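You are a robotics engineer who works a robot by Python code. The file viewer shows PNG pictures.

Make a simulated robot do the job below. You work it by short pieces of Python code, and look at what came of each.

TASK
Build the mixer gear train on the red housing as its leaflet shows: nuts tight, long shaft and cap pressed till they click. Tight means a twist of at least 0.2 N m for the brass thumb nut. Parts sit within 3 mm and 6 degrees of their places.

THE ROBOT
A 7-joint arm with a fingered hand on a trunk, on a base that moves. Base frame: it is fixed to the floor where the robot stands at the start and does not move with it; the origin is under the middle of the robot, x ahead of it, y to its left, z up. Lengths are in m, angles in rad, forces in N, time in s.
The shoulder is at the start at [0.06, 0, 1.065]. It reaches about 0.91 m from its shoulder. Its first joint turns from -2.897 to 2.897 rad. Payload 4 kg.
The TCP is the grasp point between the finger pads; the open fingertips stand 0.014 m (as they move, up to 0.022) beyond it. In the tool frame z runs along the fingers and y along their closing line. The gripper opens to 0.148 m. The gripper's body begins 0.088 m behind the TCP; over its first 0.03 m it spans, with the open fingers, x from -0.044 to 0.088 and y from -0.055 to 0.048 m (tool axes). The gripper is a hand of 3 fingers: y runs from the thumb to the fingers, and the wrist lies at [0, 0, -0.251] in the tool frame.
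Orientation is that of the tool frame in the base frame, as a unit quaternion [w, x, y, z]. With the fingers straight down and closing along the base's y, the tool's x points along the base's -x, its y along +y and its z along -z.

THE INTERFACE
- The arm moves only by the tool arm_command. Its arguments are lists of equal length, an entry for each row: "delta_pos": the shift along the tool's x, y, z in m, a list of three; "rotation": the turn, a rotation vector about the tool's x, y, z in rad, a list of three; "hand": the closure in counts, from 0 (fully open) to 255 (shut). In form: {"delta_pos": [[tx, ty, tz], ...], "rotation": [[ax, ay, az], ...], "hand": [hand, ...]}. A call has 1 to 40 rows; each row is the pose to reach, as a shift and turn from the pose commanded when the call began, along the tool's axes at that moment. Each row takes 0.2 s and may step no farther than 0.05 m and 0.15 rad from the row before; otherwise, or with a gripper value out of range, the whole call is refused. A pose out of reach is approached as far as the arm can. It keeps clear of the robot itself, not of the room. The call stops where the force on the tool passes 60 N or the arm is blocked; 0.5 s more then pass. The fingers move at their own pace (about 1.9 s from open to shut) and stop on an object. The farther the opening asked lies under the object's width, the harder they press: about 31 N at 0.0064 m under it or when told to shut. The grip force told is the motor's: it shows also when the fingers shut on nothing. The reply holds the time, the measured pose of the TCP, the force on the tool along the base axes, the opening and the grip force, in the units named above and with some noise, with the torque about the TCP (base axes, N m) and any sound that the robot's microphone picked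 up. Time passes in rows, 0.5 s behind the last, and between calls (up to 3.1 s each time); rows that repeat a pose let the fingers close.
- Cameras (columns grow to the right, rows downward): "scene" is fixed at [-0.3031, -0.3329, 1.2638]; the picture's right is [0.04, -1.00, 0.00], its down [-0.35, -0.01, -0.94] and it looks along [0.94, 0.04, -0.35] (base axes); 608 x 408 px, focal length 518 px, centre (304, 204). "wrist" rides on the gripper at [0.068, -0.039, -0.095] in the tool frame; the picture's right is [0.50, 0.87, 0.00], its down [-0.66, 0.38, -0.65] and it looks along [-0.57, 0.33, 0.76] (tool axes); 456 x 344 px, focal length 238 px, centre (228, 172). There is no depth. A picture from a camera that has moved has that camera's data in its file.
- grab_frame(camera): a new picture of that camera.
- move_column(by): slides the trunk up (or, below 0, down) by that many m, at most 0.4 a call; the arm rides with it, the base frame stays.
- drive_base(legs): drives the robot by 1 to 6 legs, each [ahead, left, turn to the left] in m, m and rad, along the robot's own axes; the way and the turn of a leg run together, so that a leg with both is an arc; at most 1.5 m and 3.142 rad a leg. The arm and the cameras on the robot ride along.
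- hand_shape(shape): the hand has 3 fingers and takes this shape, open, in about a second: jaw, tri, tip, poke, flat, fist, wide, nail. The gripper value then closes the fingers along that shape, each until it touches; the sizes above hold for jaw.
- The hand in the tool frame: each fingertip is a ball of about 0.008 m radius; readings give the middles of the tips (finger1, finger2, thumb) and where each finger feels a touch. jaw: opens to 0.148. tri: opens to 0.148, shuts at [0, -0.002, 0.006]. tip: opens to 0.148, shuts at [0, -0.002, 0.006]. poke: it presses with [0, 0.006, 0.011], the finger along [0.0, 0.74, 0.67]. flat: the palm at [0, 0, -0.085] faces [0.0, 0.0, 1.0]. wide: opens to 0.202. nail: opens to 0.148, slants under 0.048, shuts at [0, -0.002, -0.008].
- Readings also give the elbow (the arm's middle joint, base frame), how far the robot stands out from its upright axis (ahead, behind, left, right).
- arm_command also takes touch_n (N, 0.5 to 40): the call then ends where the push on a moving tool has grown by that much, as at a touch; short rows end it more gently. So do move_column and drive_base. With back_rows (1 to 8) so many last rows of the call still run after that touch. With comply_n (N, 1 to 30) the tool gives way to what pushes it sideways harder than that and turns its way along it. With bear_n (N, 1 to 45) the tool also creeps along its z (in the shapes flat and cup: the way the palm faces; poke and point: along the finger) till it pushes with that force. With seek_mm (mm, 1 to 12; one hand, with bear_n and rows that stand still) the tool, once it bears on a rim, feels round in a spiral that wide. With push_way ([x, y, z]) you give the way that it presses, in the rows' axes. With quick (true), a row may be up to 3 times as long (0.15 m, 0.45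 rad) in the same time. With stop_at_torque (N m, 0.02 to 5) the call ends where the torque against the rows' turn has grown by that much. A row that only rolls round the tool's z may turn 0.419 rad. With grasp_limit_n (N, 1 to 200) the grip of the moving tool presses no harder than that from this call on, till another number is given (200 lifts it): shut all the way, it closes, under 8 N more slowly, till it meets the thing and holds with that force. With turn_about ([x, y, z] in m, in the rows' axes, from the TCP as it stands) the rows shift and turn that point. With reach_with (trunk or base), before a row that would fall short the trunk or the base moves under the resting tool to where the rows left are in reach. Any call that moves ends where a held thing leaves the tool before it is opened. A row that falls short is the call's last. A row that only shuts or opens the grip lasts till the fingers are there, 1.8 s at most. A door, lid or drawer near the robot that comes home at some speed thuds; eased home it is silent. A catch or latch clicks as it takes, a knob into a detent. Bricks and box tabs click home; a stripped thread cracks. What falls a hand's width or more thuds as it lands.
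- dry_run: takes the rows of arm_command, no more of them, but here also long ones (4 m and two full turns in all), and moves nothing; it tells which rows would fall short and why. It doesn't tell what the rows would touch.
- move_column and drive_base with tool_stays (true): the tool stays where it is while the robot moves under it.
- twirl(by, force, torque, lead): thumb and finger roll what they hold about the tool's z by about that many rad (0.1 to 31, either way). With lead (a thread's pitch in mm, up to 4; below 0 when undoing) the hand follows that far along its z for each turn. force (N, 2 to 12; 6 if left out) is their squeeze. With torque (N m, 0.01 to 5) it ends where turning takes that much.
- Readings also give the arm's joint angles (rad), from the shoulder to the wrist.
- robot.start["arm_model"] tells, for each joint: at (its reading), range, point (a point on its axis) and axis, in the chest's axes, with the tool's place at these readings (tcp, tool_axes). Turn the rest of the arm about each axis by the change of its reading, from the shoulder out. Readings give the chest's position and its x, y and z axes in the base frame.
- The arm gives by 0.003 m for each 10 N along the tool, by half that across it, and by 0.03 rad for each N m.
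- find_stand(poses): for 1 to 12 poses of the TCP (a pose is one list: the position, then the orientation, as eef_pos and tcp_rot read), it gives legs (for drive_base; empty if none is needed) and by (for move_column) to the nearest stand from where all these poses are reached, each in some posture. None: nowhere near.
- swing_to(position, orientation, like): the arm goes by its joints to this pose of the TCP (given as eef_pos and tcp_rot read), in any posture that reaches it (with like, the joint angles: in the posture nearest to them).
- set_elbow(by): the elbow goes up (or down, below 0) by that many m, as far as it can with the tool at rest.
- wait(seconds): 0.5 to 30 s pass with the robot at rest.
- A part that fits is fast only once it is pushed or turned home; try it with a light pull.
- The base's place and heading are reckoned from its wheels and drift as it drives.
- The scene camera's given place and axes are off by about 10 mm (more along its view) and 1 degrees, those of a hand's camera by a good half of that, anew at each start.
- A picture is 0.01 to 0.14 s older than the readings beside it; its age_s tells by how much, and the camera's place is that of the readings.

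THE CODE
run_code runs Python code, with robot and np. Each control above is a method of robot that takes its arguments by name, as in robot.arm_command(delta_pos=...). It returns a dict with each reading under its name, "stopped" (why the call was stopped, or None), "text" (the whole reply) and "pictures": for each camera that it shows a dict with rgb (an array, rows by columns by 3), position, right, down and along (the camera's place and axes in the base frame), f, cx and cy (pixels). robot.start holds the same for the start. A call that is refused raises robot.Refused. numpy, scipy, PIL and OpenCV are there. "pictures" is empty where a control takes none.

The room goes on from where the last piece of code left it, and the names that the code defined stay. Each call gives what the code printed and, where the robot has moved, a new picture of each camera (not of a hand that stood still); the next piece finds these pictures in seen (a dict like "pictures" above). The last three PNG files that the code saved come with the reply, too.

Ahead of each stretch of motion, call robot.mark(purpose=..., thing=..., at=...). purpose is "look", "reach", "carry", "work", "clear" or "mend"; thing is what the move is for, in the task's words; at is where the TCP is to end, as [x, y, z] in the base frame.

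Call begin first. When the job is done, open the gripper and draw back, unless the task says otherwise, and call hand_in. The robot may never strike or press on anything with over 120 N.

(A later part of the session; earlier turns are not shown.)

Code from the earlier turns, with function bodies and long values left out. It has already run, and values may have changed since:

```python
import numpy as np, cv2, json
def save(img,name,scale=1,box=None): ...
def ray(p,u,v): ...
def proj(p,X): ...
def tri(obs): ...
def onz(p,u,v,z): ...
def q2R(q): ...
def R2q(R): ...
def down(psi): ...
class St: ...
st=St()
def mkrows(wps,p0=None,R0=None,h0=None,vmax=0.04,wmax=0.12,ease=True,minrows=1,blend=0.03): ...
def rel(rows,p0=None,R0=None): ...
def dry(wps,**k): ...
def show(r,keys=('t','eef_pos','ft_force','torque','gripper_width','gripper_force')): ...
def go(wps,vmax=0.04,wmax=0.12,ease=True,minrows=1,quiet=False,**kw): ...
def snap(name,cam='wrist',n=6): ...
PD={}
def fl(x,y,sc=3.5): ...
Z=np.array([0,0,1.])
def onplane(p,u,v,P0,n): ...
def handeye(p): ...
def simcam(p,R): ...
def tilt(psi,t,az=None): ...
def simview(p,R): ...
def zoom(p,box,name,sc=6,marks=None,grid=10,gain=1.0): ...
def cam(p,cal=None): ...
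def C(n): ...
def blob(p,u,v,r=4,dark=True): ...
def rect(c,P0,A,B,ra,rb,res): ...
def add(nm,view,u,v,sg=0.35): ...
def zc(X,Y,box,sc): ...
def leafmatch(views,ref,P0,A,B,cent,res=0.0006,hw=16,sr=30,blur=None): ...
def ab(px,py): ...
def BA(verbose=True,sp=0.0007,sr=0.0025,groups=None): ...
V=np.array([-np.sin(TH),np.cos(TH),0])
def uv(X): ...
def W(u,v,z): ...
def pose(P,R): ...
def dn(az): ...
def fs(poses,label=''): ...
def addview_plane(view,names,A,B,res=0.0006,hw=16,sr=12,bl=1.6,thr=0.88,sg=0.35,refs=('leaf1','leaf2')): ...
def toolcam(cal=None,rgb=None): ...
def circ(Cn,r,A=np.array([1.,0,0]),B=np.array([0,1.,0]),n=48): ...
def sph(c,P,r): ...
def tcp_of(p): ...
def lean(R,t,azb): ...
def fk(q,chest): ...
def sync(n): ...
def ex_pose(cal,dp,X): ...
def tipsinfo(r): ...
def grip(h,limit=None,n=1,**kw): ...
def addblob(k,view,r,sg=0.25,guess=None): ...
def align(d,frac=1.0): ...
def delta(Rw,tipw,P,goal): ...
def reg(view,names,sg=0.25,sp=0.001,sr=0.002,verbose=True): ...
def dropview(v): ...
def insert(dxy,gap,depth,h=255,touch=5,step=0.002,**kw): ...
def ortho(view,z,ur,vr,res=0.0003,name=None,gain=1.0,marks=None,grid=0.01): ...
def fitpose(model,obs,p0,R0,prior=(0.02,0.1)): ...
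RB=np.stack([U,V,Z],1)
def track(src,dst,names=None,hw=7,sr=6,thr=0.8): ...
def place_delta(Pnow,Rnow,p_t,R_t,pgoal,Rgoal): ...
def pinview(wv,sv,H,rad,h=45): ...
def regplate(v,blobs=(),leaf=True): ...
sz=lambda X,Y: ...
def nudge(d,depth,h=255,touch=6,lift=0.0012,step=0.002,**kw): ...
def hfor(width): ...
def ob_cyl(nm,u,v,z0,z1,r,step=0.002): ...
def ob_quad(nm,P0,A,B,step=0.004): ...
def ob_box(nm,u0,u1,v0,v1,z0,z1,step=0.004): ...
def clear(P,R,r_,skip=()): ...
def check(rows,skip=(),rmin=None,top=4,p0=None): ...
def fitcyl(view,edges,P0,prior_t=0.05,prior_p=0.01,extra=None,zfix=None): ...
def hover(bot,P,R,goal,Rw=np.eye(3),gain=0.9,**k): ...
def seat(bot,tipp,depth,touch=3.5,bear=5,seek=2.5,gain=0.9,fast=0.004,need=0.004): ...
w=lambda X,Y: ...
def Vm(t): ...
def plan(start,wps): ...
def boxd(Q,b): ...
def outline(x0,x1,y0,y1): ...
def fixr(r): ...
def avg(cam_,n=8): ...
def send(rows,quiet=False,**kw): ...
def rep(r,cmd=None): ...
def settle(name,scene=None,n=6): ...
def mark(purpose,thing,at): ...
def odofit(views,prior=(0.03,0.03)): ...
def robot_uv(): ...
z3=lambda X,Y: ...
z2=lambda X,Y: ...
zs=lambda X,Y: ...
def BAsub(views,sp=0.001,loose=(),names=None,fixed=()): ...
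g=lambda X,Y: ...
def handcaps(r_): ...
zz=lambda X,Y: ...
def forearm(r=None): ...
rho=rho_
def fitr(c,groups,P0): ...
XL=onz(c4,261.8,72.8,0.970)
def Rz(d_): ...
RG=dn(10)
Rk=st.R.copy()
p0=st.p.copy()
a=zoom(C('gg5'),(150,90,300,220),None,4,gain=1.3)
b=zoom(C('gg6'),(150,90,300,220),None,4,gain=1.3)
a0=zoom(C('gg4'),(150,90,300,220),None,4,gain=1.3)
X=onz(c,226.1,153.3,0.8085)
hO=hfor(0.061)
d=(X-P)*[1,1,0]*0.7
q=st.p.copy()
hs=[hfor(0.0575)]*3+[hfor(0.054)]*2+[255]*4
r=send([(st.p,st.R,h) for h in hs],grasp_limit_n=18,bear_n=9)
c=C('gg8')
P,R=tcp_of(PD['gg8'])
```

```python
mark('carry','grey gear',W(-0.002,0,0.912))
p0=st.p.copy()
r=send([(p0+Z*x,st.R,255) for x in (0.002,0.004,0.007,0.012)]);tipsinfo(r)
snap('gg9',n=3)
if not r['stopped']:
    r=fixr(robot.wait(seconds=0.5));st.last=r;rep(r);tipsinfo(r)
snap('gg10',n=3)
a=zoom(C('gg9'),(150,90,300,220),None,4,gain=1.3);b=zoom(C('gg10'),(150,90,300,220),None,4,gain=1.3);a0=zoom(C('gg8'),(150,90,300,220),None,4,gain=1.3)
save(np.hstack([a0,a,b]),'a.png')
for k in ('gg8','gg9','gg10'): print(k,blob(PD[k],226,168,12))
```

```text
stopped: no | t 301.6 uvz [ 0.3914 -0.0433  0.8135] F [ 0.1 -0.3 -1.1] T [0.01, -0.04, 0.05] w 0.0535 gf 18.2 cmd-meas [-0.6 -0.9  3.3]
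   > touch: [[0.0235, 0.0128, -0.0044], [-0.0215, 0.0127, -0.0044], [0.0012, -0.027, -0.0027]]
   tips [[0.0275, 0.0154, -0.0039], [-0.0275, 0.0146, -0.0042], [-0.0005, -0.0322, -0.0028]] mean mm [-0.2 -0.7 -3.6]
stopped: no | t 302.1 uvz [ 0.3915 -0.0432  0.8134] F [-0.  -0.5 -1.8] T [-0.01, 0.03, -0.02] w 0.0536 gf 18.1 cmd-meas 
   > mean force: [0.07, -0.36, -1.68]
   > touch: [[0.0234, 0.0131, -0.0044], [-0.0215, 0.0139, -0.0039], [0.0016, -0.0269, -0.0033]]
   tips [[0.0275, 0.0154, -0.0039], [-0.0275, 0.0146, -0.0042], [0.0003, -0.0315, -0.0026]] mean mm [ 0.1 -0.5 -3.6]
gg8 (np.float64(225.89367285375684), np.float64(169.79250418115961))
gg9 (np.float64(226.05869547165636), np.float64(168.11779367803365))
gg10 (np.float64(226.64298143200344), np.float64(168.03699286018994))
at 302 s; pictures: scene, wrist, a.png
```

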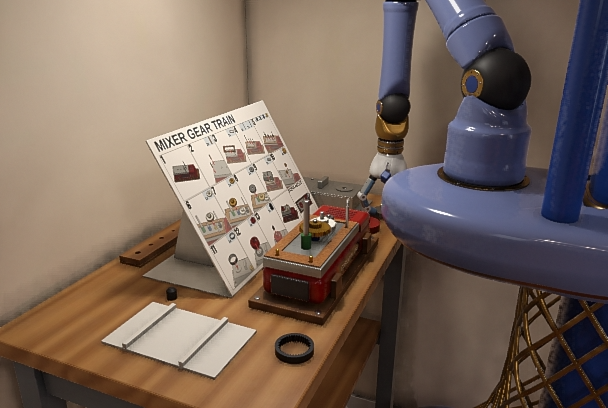

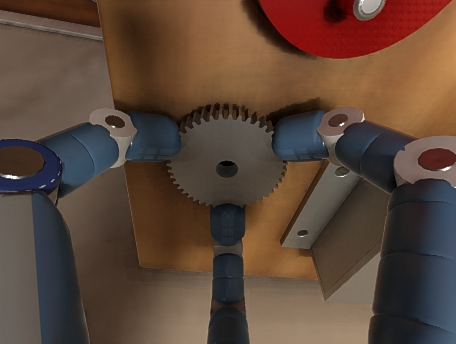

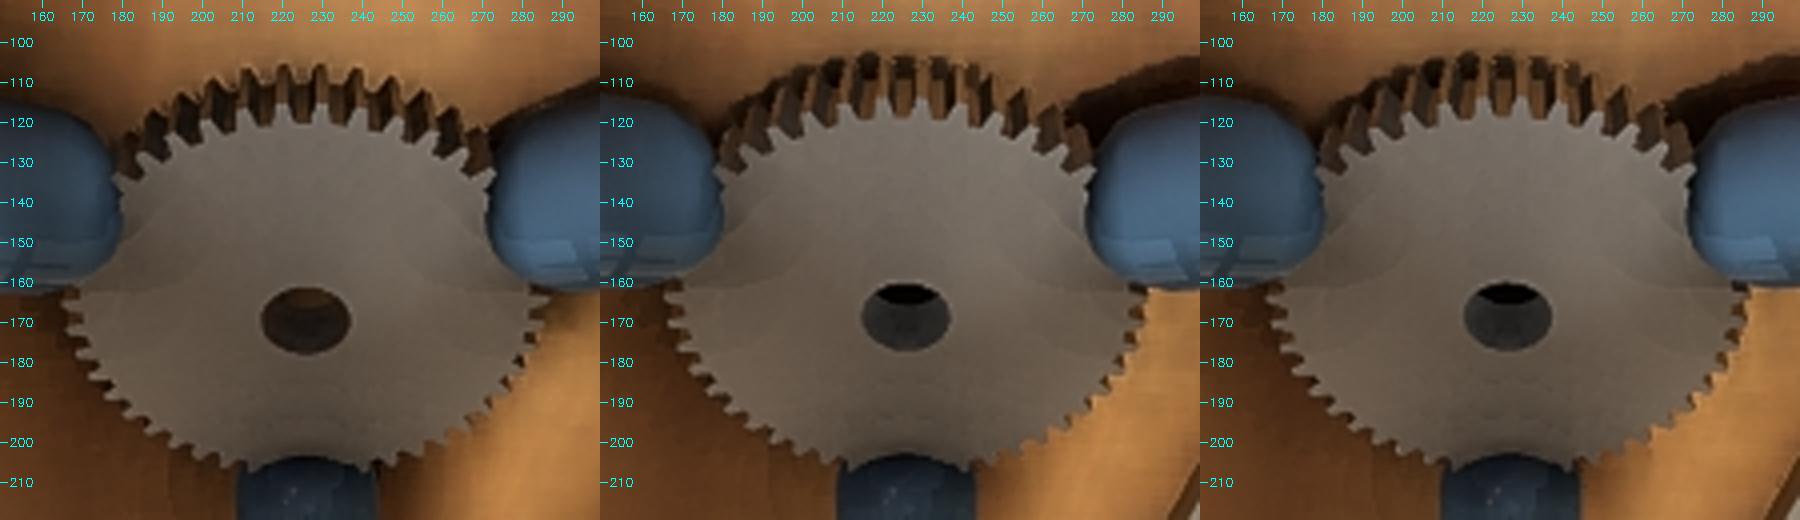

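```python
r=fixr(robot.wait(seconds=3));st.last=r;rep(r);tipsinfo(r)
snap('gg11',n=4)
def shift(k1,k2,box):
    x0,y0,x1,y1=box
    A_=PD[k1]['rgb'].mean(2).astype(np.float32);B_=PD[k2]['rgb'].mean(2).astype(np.float32)
    m=cv2.matchTemplate(B_[y0-6:y1+6,x0-6:x1+6],A_[y0:y1,x0:x1],cv2.TM_CCOEFF_NORMED);j,i=np.unravel_index(m.argmax(),m.shape)
    if min(i,j)==0 or max(i,j)==12: return i-6,j-6,'edge'
    dx=.5*(m[j,i-1]-m[j,i+1])/(m[j,i-1]-2*m[j,i]+m[j,i+1]);dy=.5*(m[j-1,i]-m[j+1,i])/(m[j-1,i]-2*m[j,i]+m[j+1,i])
    return round(float(i-6+dx),2),round(float(j-6+dy),2),round(float(m.max()),2)
for bx in [(212,156,240,180),(205,110,250,124),(168,170,195,200),(258,170,288,200),(160,125,182,150),(268,125,292,150),(205,198,250,215)]: print(bx,shift('gg10','gg11',bx))
RL=dn(60);p0=st.p.copy()
rows=mkrows([(p0+Z*0.05,RG),(W(0.36,-0.01,0.92),dn(16)),(W(0.29,0.025,0.965),dn(26)),(W(0.20,0.04,0.995),dn(38)),(W(0.09,0.025,1.03),dn(52)),(W(0.02,0.004,1.045),RL),(W(-0.0014,-0.0005,1.045),RL)],vmax=0.03,wmax=0.1)
rho_=rho;rho=lambda h:0.034;check(rows);rho=rho_
print(len(rows),robot.dry_run(**rel(rows))['text'])
for az in (50,55,60,65,70):
  for r_ in (0.033,0.039):
    o=clear(W(-0.0014,0,0.912),dn(az),r_,skip=('green',));b=sorted(o.items(),key=lambda x:x[1][0])[:3];print(az,r_,[(k,round(v[0]*1e3,1),v[1]) for k,v in b])
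```

```text
stopped: no | t 305.1 uvz [ 0.3915 -0.0432  0.8133] F [ 0.1  0.3 -1.3] T [-0.03, 0.0, 0.01] w 0.0542 gf 17.8 cmd-meas 
   > mean force: [0.0, 0.01, -1.63]
   > touch: [[0.0226, 0.0135, -0.0031], [-0.0218, 0.0146, -0.0045], [0.001, -0.0259, -0.0038]]
   tips [[0.0274, 0.0169, -0.0041], [-0.027, 0.0158, -0.0045], [0.0004, -0.0307, -0.0039]] mean mm [ 0.3  0.7 -4.2]
(212, 156, 240, 180) (1.76, 0.98, 0.98)
(205, 110, 250, 124) (2.66, 2.1, 0.93)
(168, 170, 195, 200) (1.24, 1.03, 0.96)
(258, 170, 288, 200) (0.73, 0.12, 0.94)
(160, 125, 182, 150) (2.14, 1.96, 0.95)
(268, 125, 292, 150) (1.85, 1.56, 0.96)
(205, 198, 250, 215) (0.8, -0.12, 0.97)
  clear mm: [('hub', np.float64(24.3), 'f1mid', 0), ('hubtop', np.float64(31.9), 'f1mid', 0), ('cover', np.float64(33.6), 'f1mid', 0), ('coverfl', np.float64(37.1), 'f1tip', 0)]
19 every row is in reach
fingertips at the last pose, as now bent (base frame): [[0.471, -0.287, 1.045], [0.524, -0.28, 1.045], [0.505, -0.33, 1.045]]
50 0.033 [('brassw', np.float64(5.7), 'f2tip'), ('brassp', np.float64(12.0), 'f2tip'), ('sh2', np.float64(18.5), 'f2tip')]
50 0.039 [('brassw', np.float64(7.0), 'f2tip'), ('brassp', np.float64(14.8), 'f2tip'), ('sh2', np.float64(21.5), 'f2tip')]
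55 0.033 [('brassw', np.float64(7.0), 'f2tip'), ('brassp', np.float64(14.9), 'f2tip'), ('sh2', np.float64(21.5), 'f2tip')]
55 0.039 [('brassw', np.float64(8.8), 'f2tip'), ('brassp', np.float64(17.8), 'f2tip'), ('dA', np.float64(24.2), 'f1tip')]
60 0.033 [('brassw', np.float64(8.6), 'f2tip'), ('brassp', np.float64(17.7), 'f2tip'), ('shL', np.float64(22.7), 'f1tip')]
60 0.039 [('brassw', np.float64(10.9), 'f2tip'), ('brassp', np.float64(20.9), 'f2tip'), ('dB', np.float64(27.1), 'f1tip')]
65 0.033 [('brassw', np.float64(7.0), 'thtip'), ('brassp', np.float64(14.9), 'thtip'), ('sh2', np.float64(21.5), 'thtip')]
65 0.039 [('brassw', np.float64(8.8), 'thtip'), ('brassp', np.float64(17.8), 'thtip'), ('dB', np.float64(24.2), 'f1tip')]
70 0.033 [('brassw', np.float64(5.7), 'thtip'), ('brassp', np.float64(12.0), 'thtip'), ('sh2', np.float64(18.5), 'thtip')]
70 0.039 [('brassw', np.float64(7.0), 'thtip'), ('brassp', np.float64(14.8), 'thtip'), ('sh2', np.float64(21.5), 'thtip')]
at 305 s; pictures: scene, wrist
```

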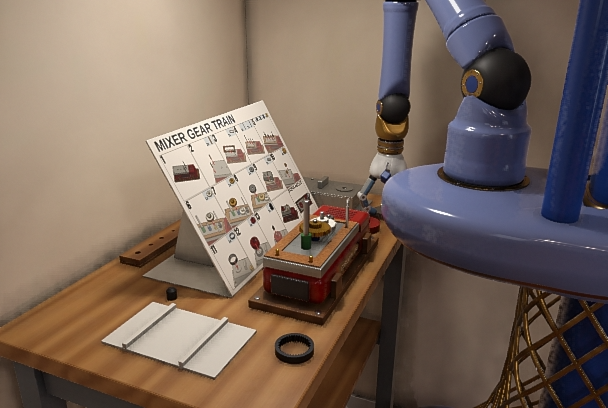

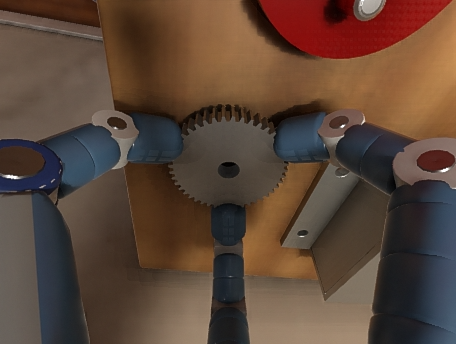

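```python
r=fixr(robot.wait(seconds=3));st.last=r;rep(r);tipsinfo(r)
snap('gg12',n=4)
for bx in [(212,156,240,180),(205,110,250,124),(168,170,195,200),(258,170,288,200),(160,125,182,150),(268,125,292,150),(205,198,250,215)]: print(bx,shift('gg11','gg12',bx))
a=zoom(C('gg11'),(150,90,300,220),None,4,gain=1.3);b=zoom(C('gg12'),(150,90,300,220),None,4,gain=1.3);a0=zoom(C('gg10'),(150,90,300,220),None,4,gain=1.3)
save(np.hstack([a0,a,b]),'a.png')
```

```text
stopped: no | t 308.1 uvz [ 0.3915 -0.0432  0.8133] F [ 0.2  0.1 -1.6] T [0.02, -0.01, -0.02] w 0.0542 gf 17.8 cmd-meas 
   > mean force: [0.08, -0.06, -1.47]
   > touch: [[0.0234, 0.0141, -0.0035], [-0.0223, 0.0149, -0.0034], [0.0005, -0.0262, -0.0037]]
   tips [[0.0283, 0.0154, -0.0045], [-0.027, 0.0158, -0.0045], [0.0004, -0.0307, -0.0039]] mean mm [ 0.6  0.2 -4.3]
(212, 156, 240, 180) (-0.09, -0.39, 0.97)
(205, 110, 250, 124) (-1.0, -0.7, 0.97)
(168, 170, 195, 200) (0.13, 0.1, 0.98)
(258, 170, 288, 200) (0.21, -0.89, 0.93)
(160, 125, 182, 150) (-0.44, -0.16, 0.97)
(268, 125, 292, 150) (-0.62, -0.93, 0.96)
(205, 198, 250, 215) (0.68, -0.12, 0.98)
at 308 s; pictures: scene, wrist, a.png
```

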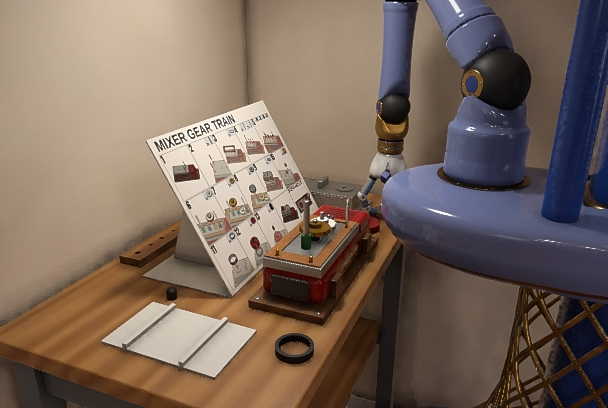

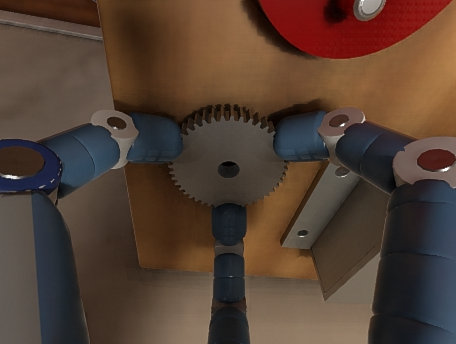

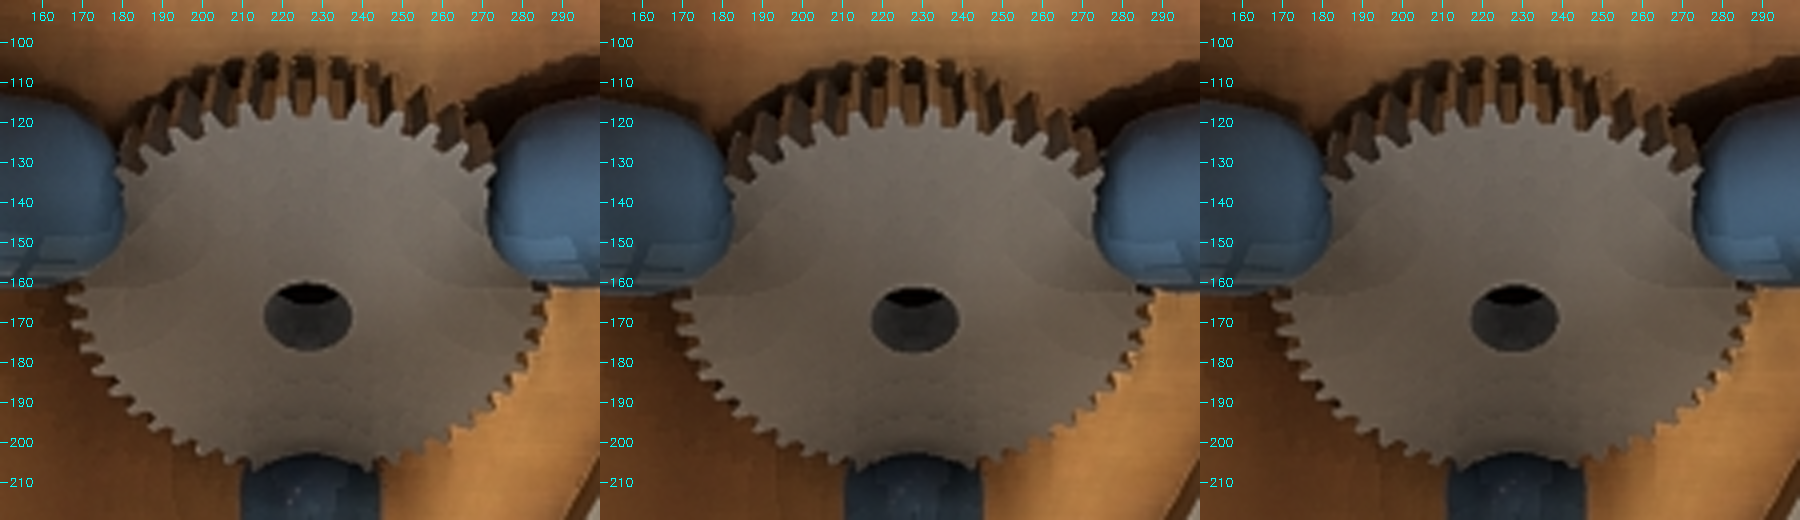

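```python
st.p=(np.array(st.last['eef_pos'])+tcp_of(PD['gg12'])[0])/2;p0=st.p.copy();print(uv(p0))
rows=mkrows([(p0+Z*0.05,RG),(W(0.36,-0.01,0.92),dn(16)),(W(0.29,0.025,0.965),dn(26)),(W(0.20,0.04,0.99),dn(38)),(W(0.09,0.025,1.0),dn(52)),(W(0.015,0.003,0.995),RL),(W(-0.0014,-0.0003,0.989),RL),(W(-0.0014,-0.0003,0.980),RL)],vmax=0.028,wmax=0.1)
rho_=rho;rho=lambda h:0.034;check(rows);rho=rho_
tx=robot.dry_run(**rel(rows))['text'];print(len(rows),tx)
if tx.startswith('every'):
    r=send(rows);tipsinfo(r)
    settle('gg13','t11',n=4)
    for bx in [(212,156,240,180),(205,110,250,124),(160,125,182,150),(268,125,292,150)]: print(bx,shift('gg12','gg13',bx))
    zoom(C('gg13'),(150,60,300,220),'a.png',6,gain=1.4)
```

```text
[ 0.3931 -0.043   0.8129]
  clear mm: [('hub', np.float64(22.9), 'f1mid', 0), ('shL', np.float64(27.2), 'f1tip', 17), ('cover', np.float64(30.5), 'f1mid', 0), ('coverfl', np.float64(32.0), 'f1mid', 0)]
20 every row is in reach
fingertips at the last pose, as now bent (base frame): [[0.467, -0.288, 0.984], [0.522, -0.28, 0.984], [0.503, -0.33, 0.984]]
stopped: no | t 312.4 uvz [-0.0035  0.0005  0.9784] F [-0.7 -0.1 -1.8] T [-0.01, 0.0, -0.01] w 0.0539 gf 17.9 cmd-meas [ 2.1 -0.8  1.6]
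   > touch: [[0.0232, 0.0138, -0.0032], [-0.0221, 0.0134, -0.0038], [0.0012, -0.0259, -0.0038]]
   tips [[0.0287, 0.0165, -0.0037], [-0.027, 0.0158, -0.0045], [0.0004, -0.0307, -0.0039]] mean mm [ 0.7  0.5 -4. ]
(212, 156, 240, 180) (2.28, 4.24, 0.56)
(205, 110, 250, 124) (0.44, 3.65, 0.6)
(160, 125, 182, 150) (-2.07, 1.39, 0.77)
(268, 125, 292, 150) (0.08, 1.3, 0.74)
at 313 s; pictures: scene, wrist, a.png
```

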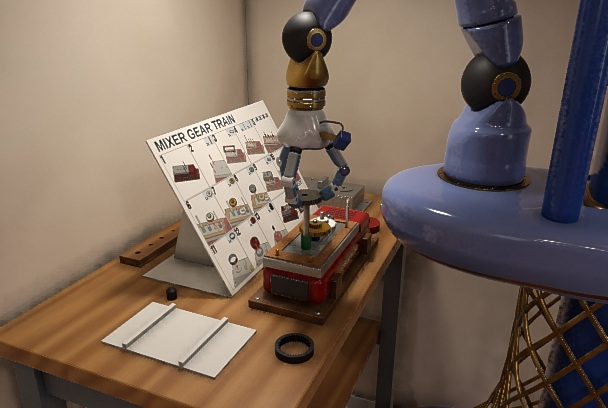

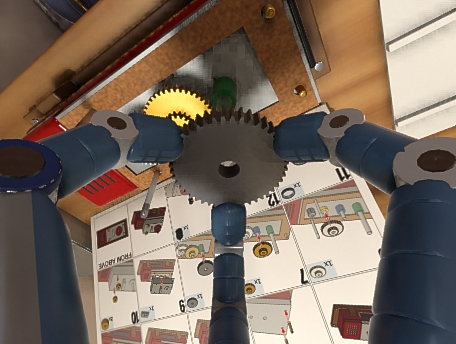

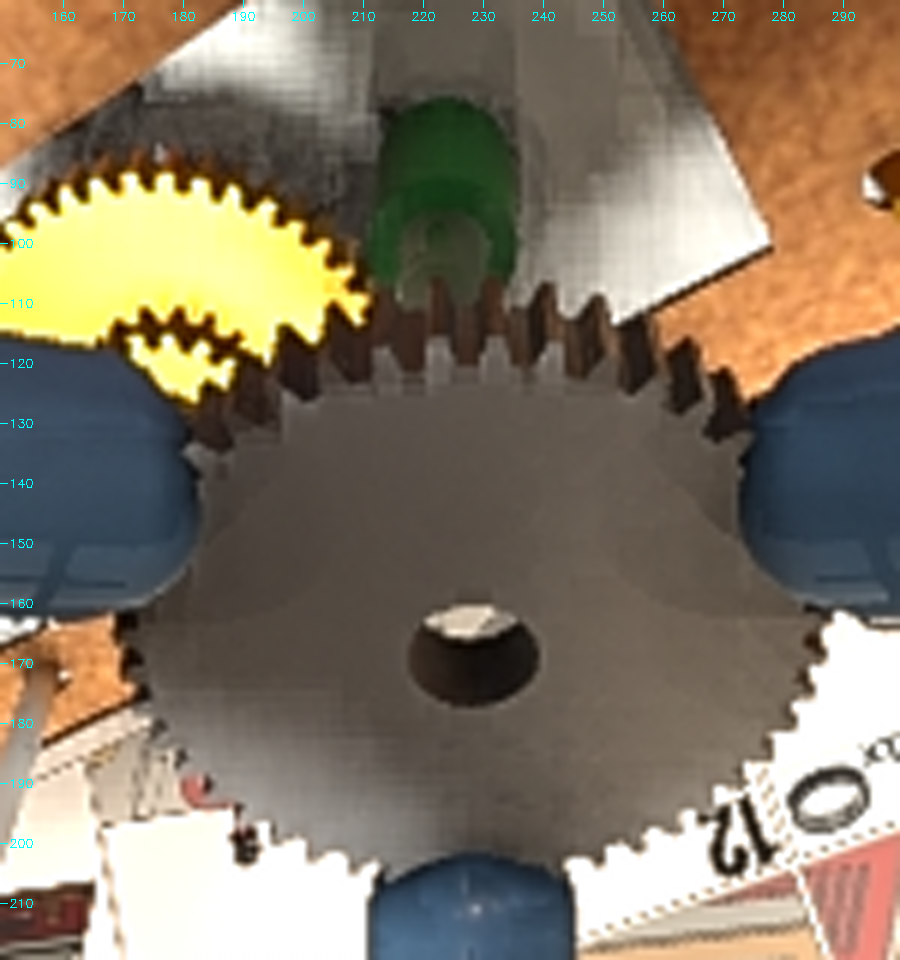

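```python
regplate('gg13');c=C('gg13');P,R=tcp_of(PD['gg13']);print(uv(P))
top=[(222.7,115.5),(232,115.5),(241.5,116.5),(213.5,117),(246.5,205),(253.5,202.7),(260,199.7),(205,204),(198,201.3),(211.5,205.8),(272,193),(282.5,182),(286,176),(287.5,169)]
bot_=[(222.3,105.7),(231.3,105.7),(240.3,106.5),(249,108.5),(256.5,111.5),(264,115.7),(271,121)]
bore=[(217.5,168.6),(239.5,168.6),(228.5,160.2),(228.5,177.1)]
T,A=fitcyl('gg13',[(0,0.0053,bore),(0,0.0292,top),(0.008,0.0292,bot_)],P+Z*0.004,prior_t=0.3)
a1=np.cross(A,V);a1/=np.linalg.norm(a1);a2=np.cross(A,a1)
cs=[circ(T,0.0053,a1,a2),circ(T,0.0292,a1,a2),circ(T-A*0.008,0.0292,a1,a2),circ(T-A*0.008,0.0053,a1,a2)]
zoom(c,(150,60,300,220),'a.png',6,[proj(c,x) for x in cs]+[proj(c,circ(W(-0.002,0,0.908),0.008)),proj(c,circ(W(-0.002,0,0.908),0.005)),proj(c,circ(XL,0.005))],gain=1.4)
s=cam(PD['t11']);zoom(s,(275,165,345,225),'b.png',13,[proj(s,x) for x in cs[1:3]]+[proj(s,circ(XL,0.005))],gain=1.6)
print('bot',uv(T-A*0.008))
```

```text
leaf pts 19
reg gg13 [-0.49  1.19 -0.45] [0.   0.09 0.  ] res [0.11 0.04 0.27 0.08 0.07 0.07 0.1  0.13 0.13 0.07 0.13 0.03 0.04 0.12 0.05 0.04 0.04 0.09 0.27]
[-0.0025  0.0017  0.9787]
fit: top [-0.0034  0.0019  0.9814] axis tilt deg (u,v) [0.1 0.9] rms px 0.28 sd mm [0.1 0.2 0.3] deg [0.3 0.3]
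bot [-0.0034  0.0018  0.9734]
at 313 s; pictures: a.png, b.png
```

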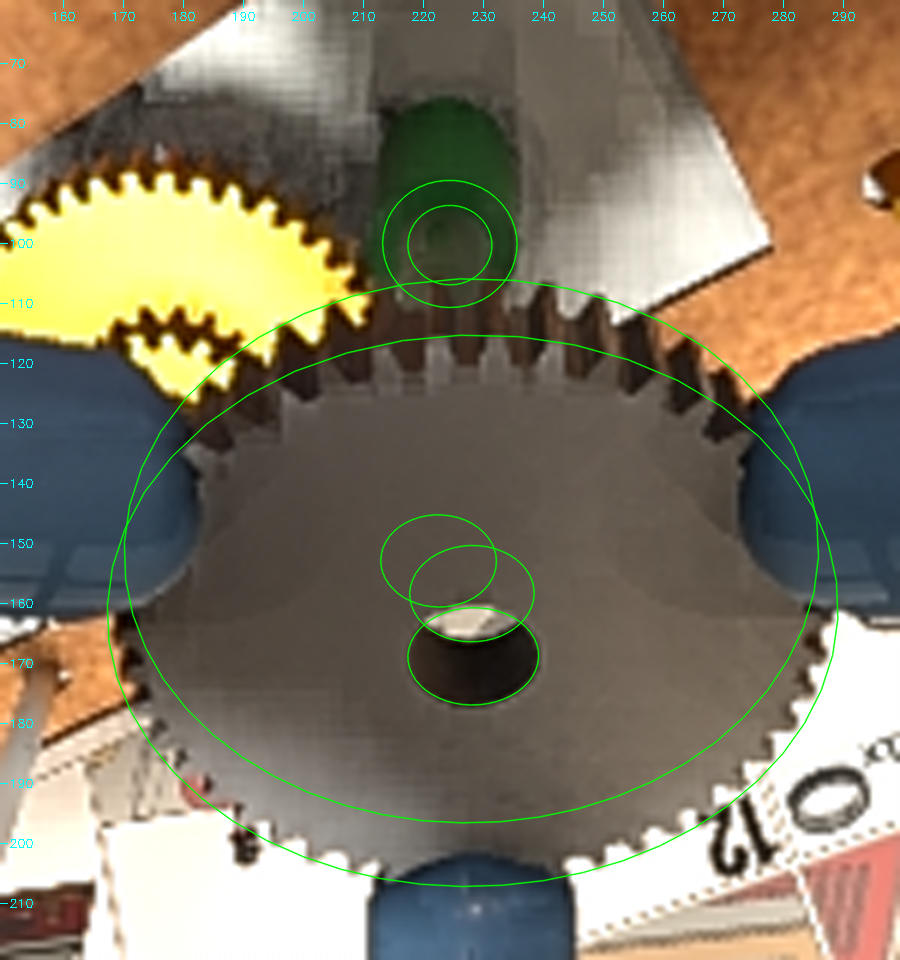

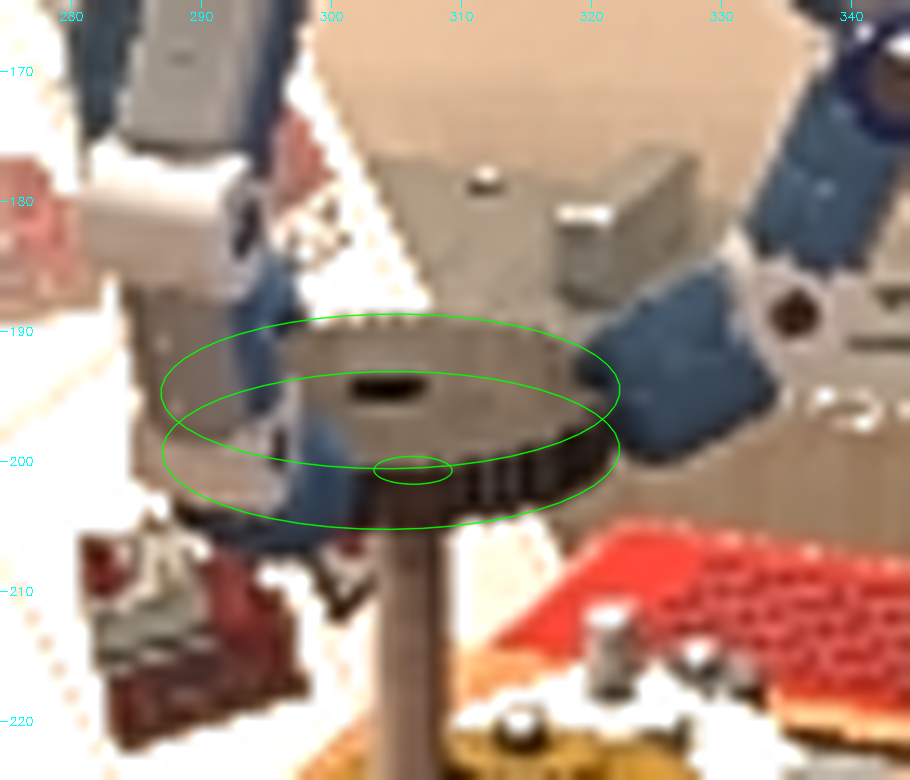

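```python
bot=T-A*0.008
r=hover(bot,P,R,XL+Z*0.0025,gain=0.9)
settle('gg14',n=4);regplate('gg14');c=C('gg14');P,R=tcp_of(PD['gg14'])
print([shift('gg13','gg14',bx) for bx in [(212,166,244,182),(205,114,250,126)]])
bot=P+R@st.part_t;print('bot',uv(bot),'d mm',RB.T@(XL-bot)*1e3)
zoom(c,(190,60,270,190),'a.png',7,[proj(c,circ(bot,0.0053)),proj(c,circ(bot+Z*0.008,0.0053)),proj(c,circ(W(-0.0014,-0.0004,0.908),0.008)),proj(c,circ(XL,0.005))],gain=1.4)
```

```text
stopped: no | t 313.4 uvz [-0.0029 -0.0016  0.9777] F [ 0.4  0.  -1.6] T [-0.01, -0.02, -0.01] w 0.0539 gf 18.3 cmd-meas [ 3.3 -0.7  1.4]
   > touch: [[0.0234, 0.0144, -0.0021], [-0.0216, 0.0141, -0.0019], [0.0014, -0.0262, -0.0045]]
leaf pts 19
reg gg14 [-0.38 -0.48 -0.15] [ 0.02  0.09 -0.08] res [0.09 0.03 0.03 0.06 0.08 0.13 0.06 0.09 0.1  0.07 0.08 0.02 0.08 0.17 0.03 0.08 0.1  0.04 0.2 ]
[(-0.01, 0.22, 0.99), (0.02, 0.12, 0.99)]
bot [-0.0016 -0.0001  0.9726] d mm [ 0.1747 -0.3666 -2.5989]
at 314 s; pictures: scene, wrist, a.png
```

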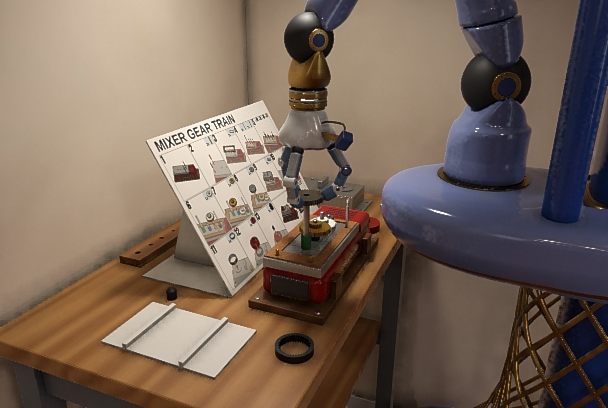

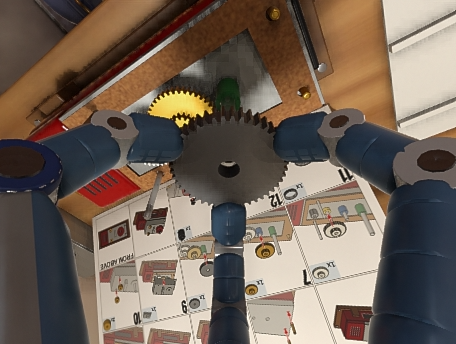

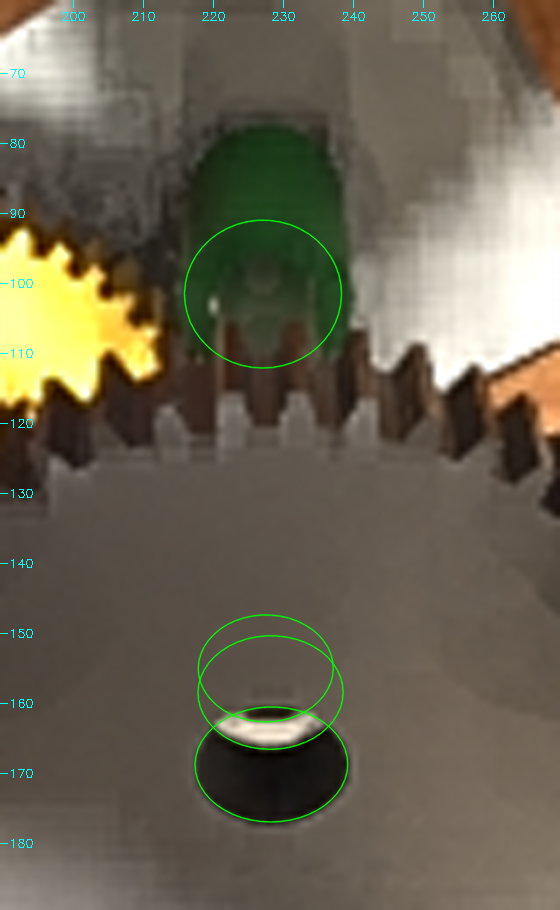

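```python
r,s_=seat(bot,XL,0.062,touch=4.5,bear=4,gain=0.6,fast=0.005);tipsinfo(r)
snap('gg15',n=3);PD['t12']=avg('scene',10);s=cam(PD['t12'])
zoom(C('gg15'),(150,60,300,240),'a.png',5,gain=1.4)
zoom(s,(275,190,355,255),'b.png',12,[proj(s,circ(W(-0.0014,0,0.908),0.0292)),proj(s,circ(W(-0.0014,0,0.916),0.0292))],gain=1.6)
```

```text
stopped: stopped in row 20: the force on the tool changed by as much as was asked; the commanded po | t 318.7 uvz [-0.002  -0.0013  0.915 ] F [-0.6 -0.  -0.2] T [0.01, -0.02, 0.0] w 0.0532 gf 18.0 cmd-meas [ 2.5 -1.3 -3.5]
   > touch: [[0.0233, 0.0141, -0.0039], [-0.0216, 0.0141, -0.0042], [0.0007, -0.0258, -0.0032]]
  past tip mm 60.1
   tips [[0.0287, 0.0165, -0.0037], [-0.027, 0.0158, -0.0045], [-0.0001, -0.0313, -0.0039]] mean mm [ 0.5  0.3 -4. ]
at 319 s; pictures: scene, wrist, a.png, b.png
```

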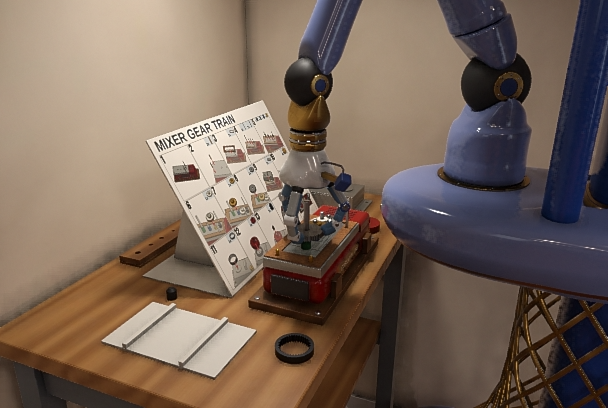

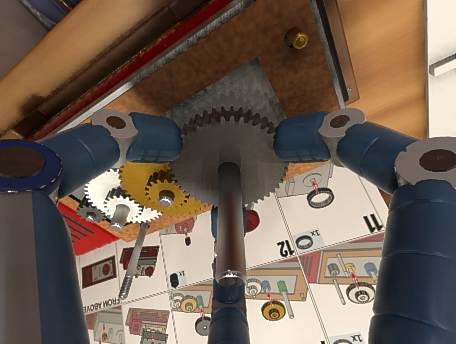

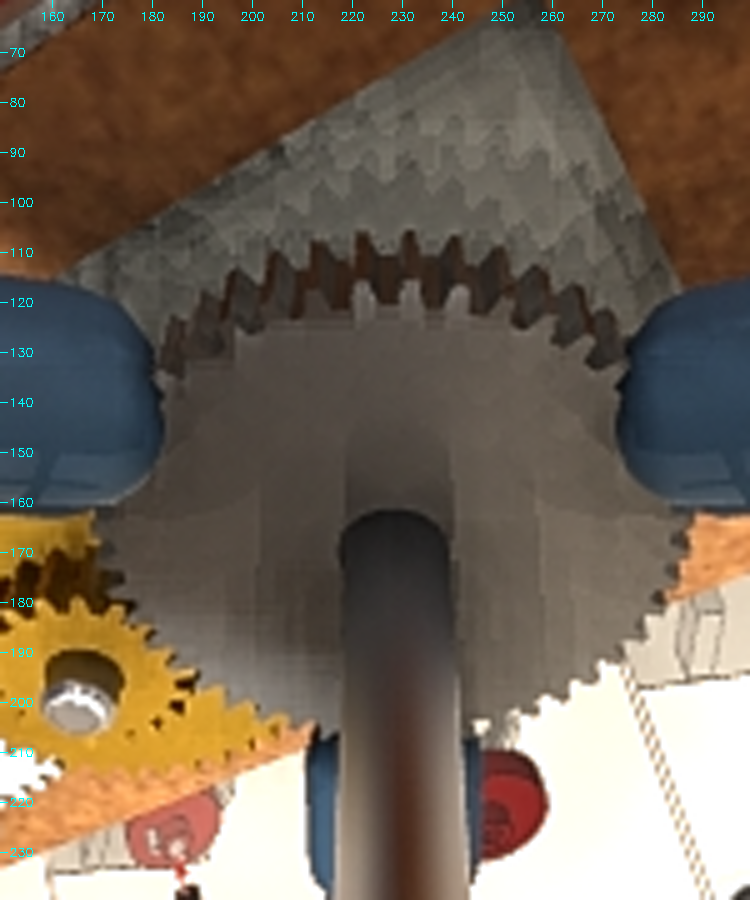

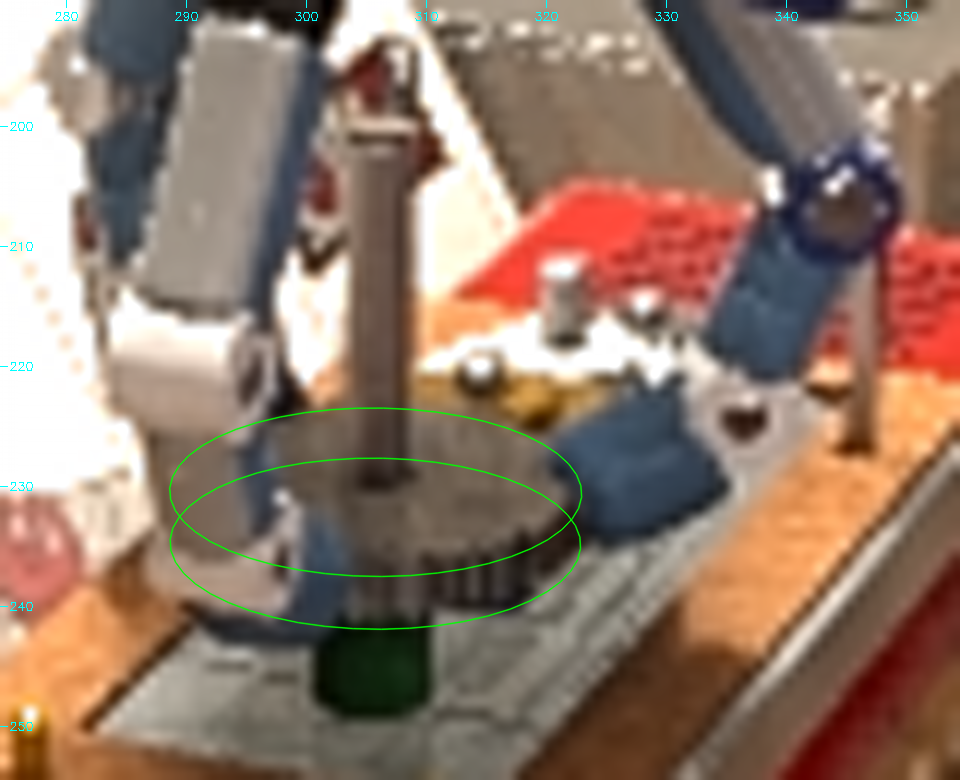

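```python
p0=st.p.copy();hO=hfor(0.062)
mark('clear','grey gear',W(0.02,0.005,1.0))
grip(hO,n=2)
r=go([(p0+Z*0.07,st.R,hO),(W(0.02,0.005,1.003),dn(64),hfor(0.08))],vmax=0.04)
r=fixr(robot.hand_shape(shape='tip'));st.last=r;st.shape='tip';st.hand=0;rep(r)
snap('gg16',n=5);PD['t13']=avg('scene',10);s=cam(PD['t13'])
regplate('gg16');c=C('gg16')
ms=lambda c:[proj(c,circ(W(-0.0014,-0.0004,0.916),0.0292)),proj(c,circ(W(0.037,0,0.908),0.0268)),proj(c,circ(W(0.037,0,0.916),0.0115)),proj(c,circ(W(0.0754,0,0.900),0.0268)),proj(c,circ(W(0.0754,0,0.908),0.0115)),proj(c,circ(W(0.1098,0,0.900),0.009))]
zoom(c,(110,50,330,220),'a.png',5,ms(c),gain=1.1)
zoom(s,(275,190,355,255),'b.png',12,ms(s)[:1]+[proj(s,circ(W(-0.0014,0,0.908),0.0292))],gain=1.4)
ob_cyl('greyw',-0.0014,0,0.908,0.916,0.0292)
```

```text
stopped: no | t 320.0 uvz [-0.0021 -0.0013  0.9148] F [-0.2  0.2  0.5] T [-0.01, -0.01, -0.04] w 0.0623 gf 0.1 cmd-meas [0.1 0.  0.2]
   > mean force: [-0.24, -0.22, 0.67]
   tips [[0.0335, 0.0193, 0.0001], [-0.0322, 0.019, 0.0003], [0.0002, -0.0386, 0.0009]] mean mm [ 0.5 -0.1  0.4]
stopped: no | t 321.2 uvz [0.0182 0.0025 1.0023] F [ 0.4  0.6 -0.1] T [-0.02, 0.02, 0.04] w 0.0792 gf 0.0 cmd-meas [1.8 2.5 0.7]
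stopped: no | t 322.1 uvz [0.018  0.0026 1.0021] F [ 0.4  0.1 -0.2] T [-0.03, 0.01, -0.05] w 0.1426 gf 0.0 cmd-meas 
leaf pts 26
reg gg16 [ 1.33  0.25 -0.45] [-0.01 -0.06 -0.08] res [0.07 0.05 0.04 0.12 0.04 0.05 0.06 0.03 0.08 0.09 0.03 0.08 0.15 0.14 0.05 0.16 0.04 0.08 0.02 0.12 0.08 0.06 0.06 0.09 0.12 0.24]
at 322 s; pictures: scene, wrist, a.png, b.png
```

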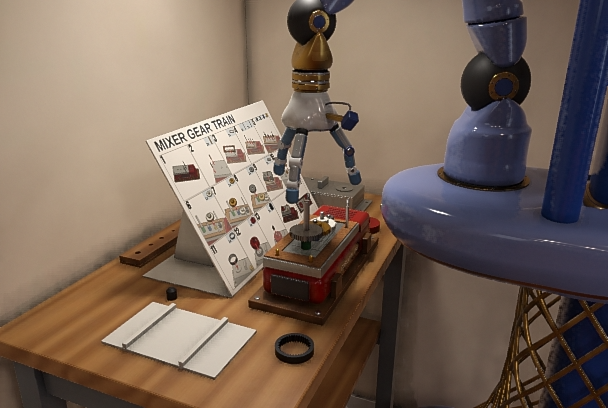

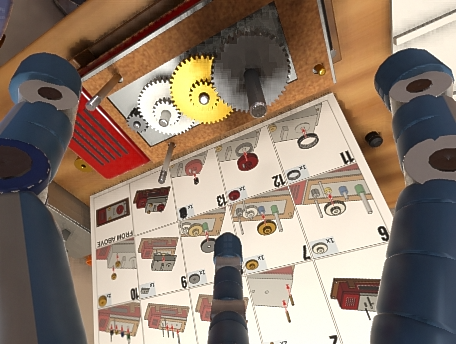

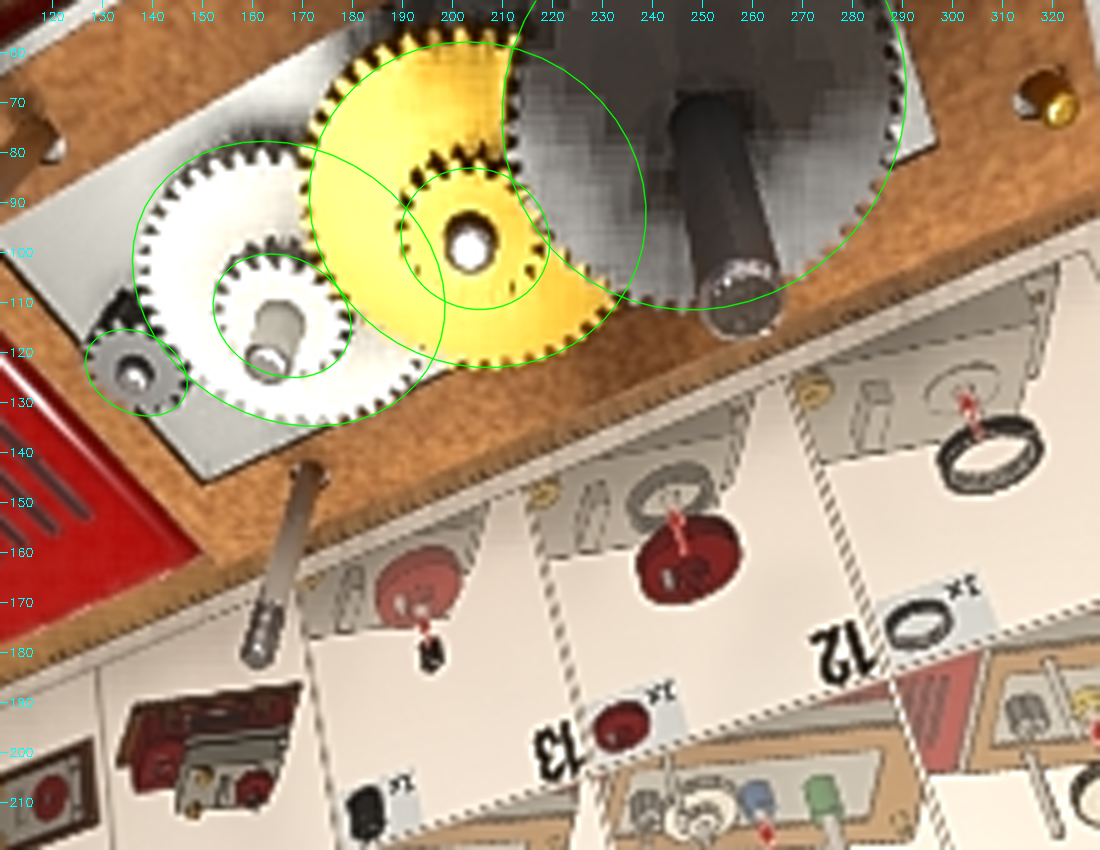

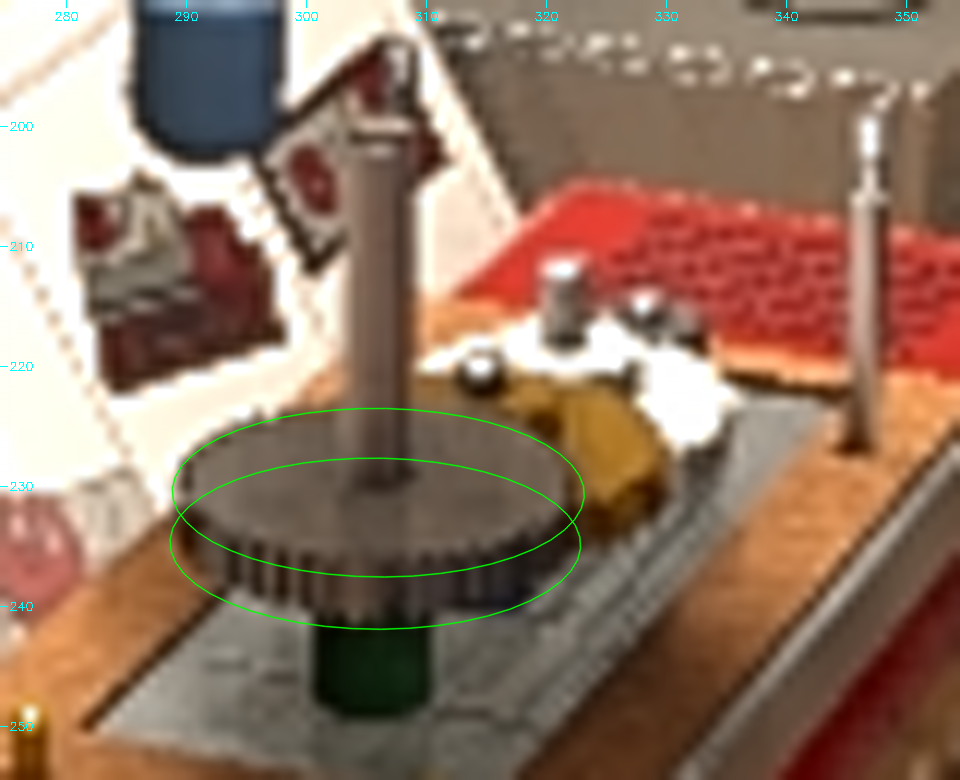

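```python
sync('gg16')
RC_=dn(90);hC=hfor(0.042)
rows=mkrows([(W(0.10,0.035,1.005),dn(70),hfor(0.11)),(W(0.22,0.07,1.0),dn(78),hfor(0.07)),(W(0.37,0.12,0.96),dn(88),hC),(W(0.423,0.135,0.912),RC_,hC)],h0=0,vmax=0.042)
check(rows);tx=robot.dry_run(**rel(rows))['text'];print(len(rows),tx)
if tx.startswith('every'):
    mark('reach','cover',W(0.423,0.135,0.858))
    r=send(rows);tipsinfo(r)
    settle('cv1','t14');save(PD['cv1']['rgb'],'a.png',2.2)
```

```text
clear mm: [('shL', np.float64(21.3), 'f1tip', 1), ('leaflet', np.float64(31.0), 'f2mid', 9), ('leafback', np.float64(34.5), 'f2mid', 9), ('gusset2', np.float64(63.6), 'f2prox', 7)]
12 every row is in reach
fingertips at the last pose, as now bent (base frame): [[0.864, -0.337, 0.908], [0.973, -0.248, 0.909], [0.997, -0.387, 0.908]]
stopped: no | t 325.0 uvz [0.4214 0.1324 0.9153] F [ 0.4 -1.3  0.6] T [0.0, -0.02, -0.03] w 0.0413 gf 0.0 cmd-meas [ 1.6  2.6 -3.3]
   tips [[0.0245, 0.0154, 0.0057], [-0.0252, 0.0148, 0.006], [0.0, -0.0296, 0.006]] mean mm [-0.2  0.2  5.9]
at 326 s; pictures: scene, wrist, a.png
```

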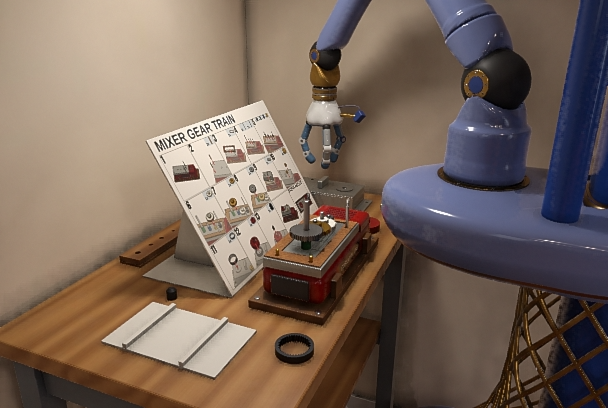

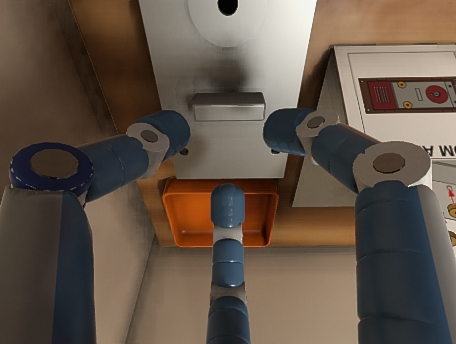

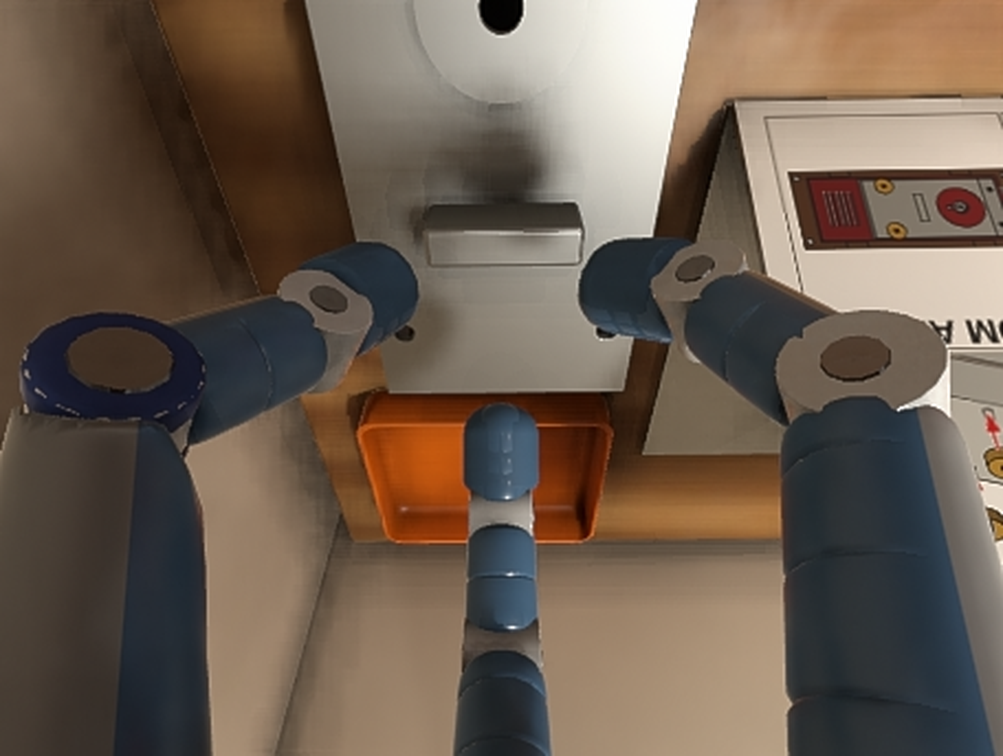

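```python
try: regplate('cv1')
except Exception as e: print(e)
c=C('cv1');print(uv(tcp_of(PD['cv1'])[0]))
zoom(c,(160,80,300,190),'a.png',7,gain=1.2)
zoom(c,(130,0,325,55),'b.png',6,gain=0.9)
s=cam(PD['t14']);zoom(s,(295,165,375,215),'c.png',13,gain=1.5)
```

```text
leaf pts 2
reg cv1 [-0.57  0.73  0.21] [ 0.   -0.04 -0.05] res [0.13 0.11]
[0.4229 0.133  0.9146]
at 326 s; pictures: a.png, b.png, c.png
```

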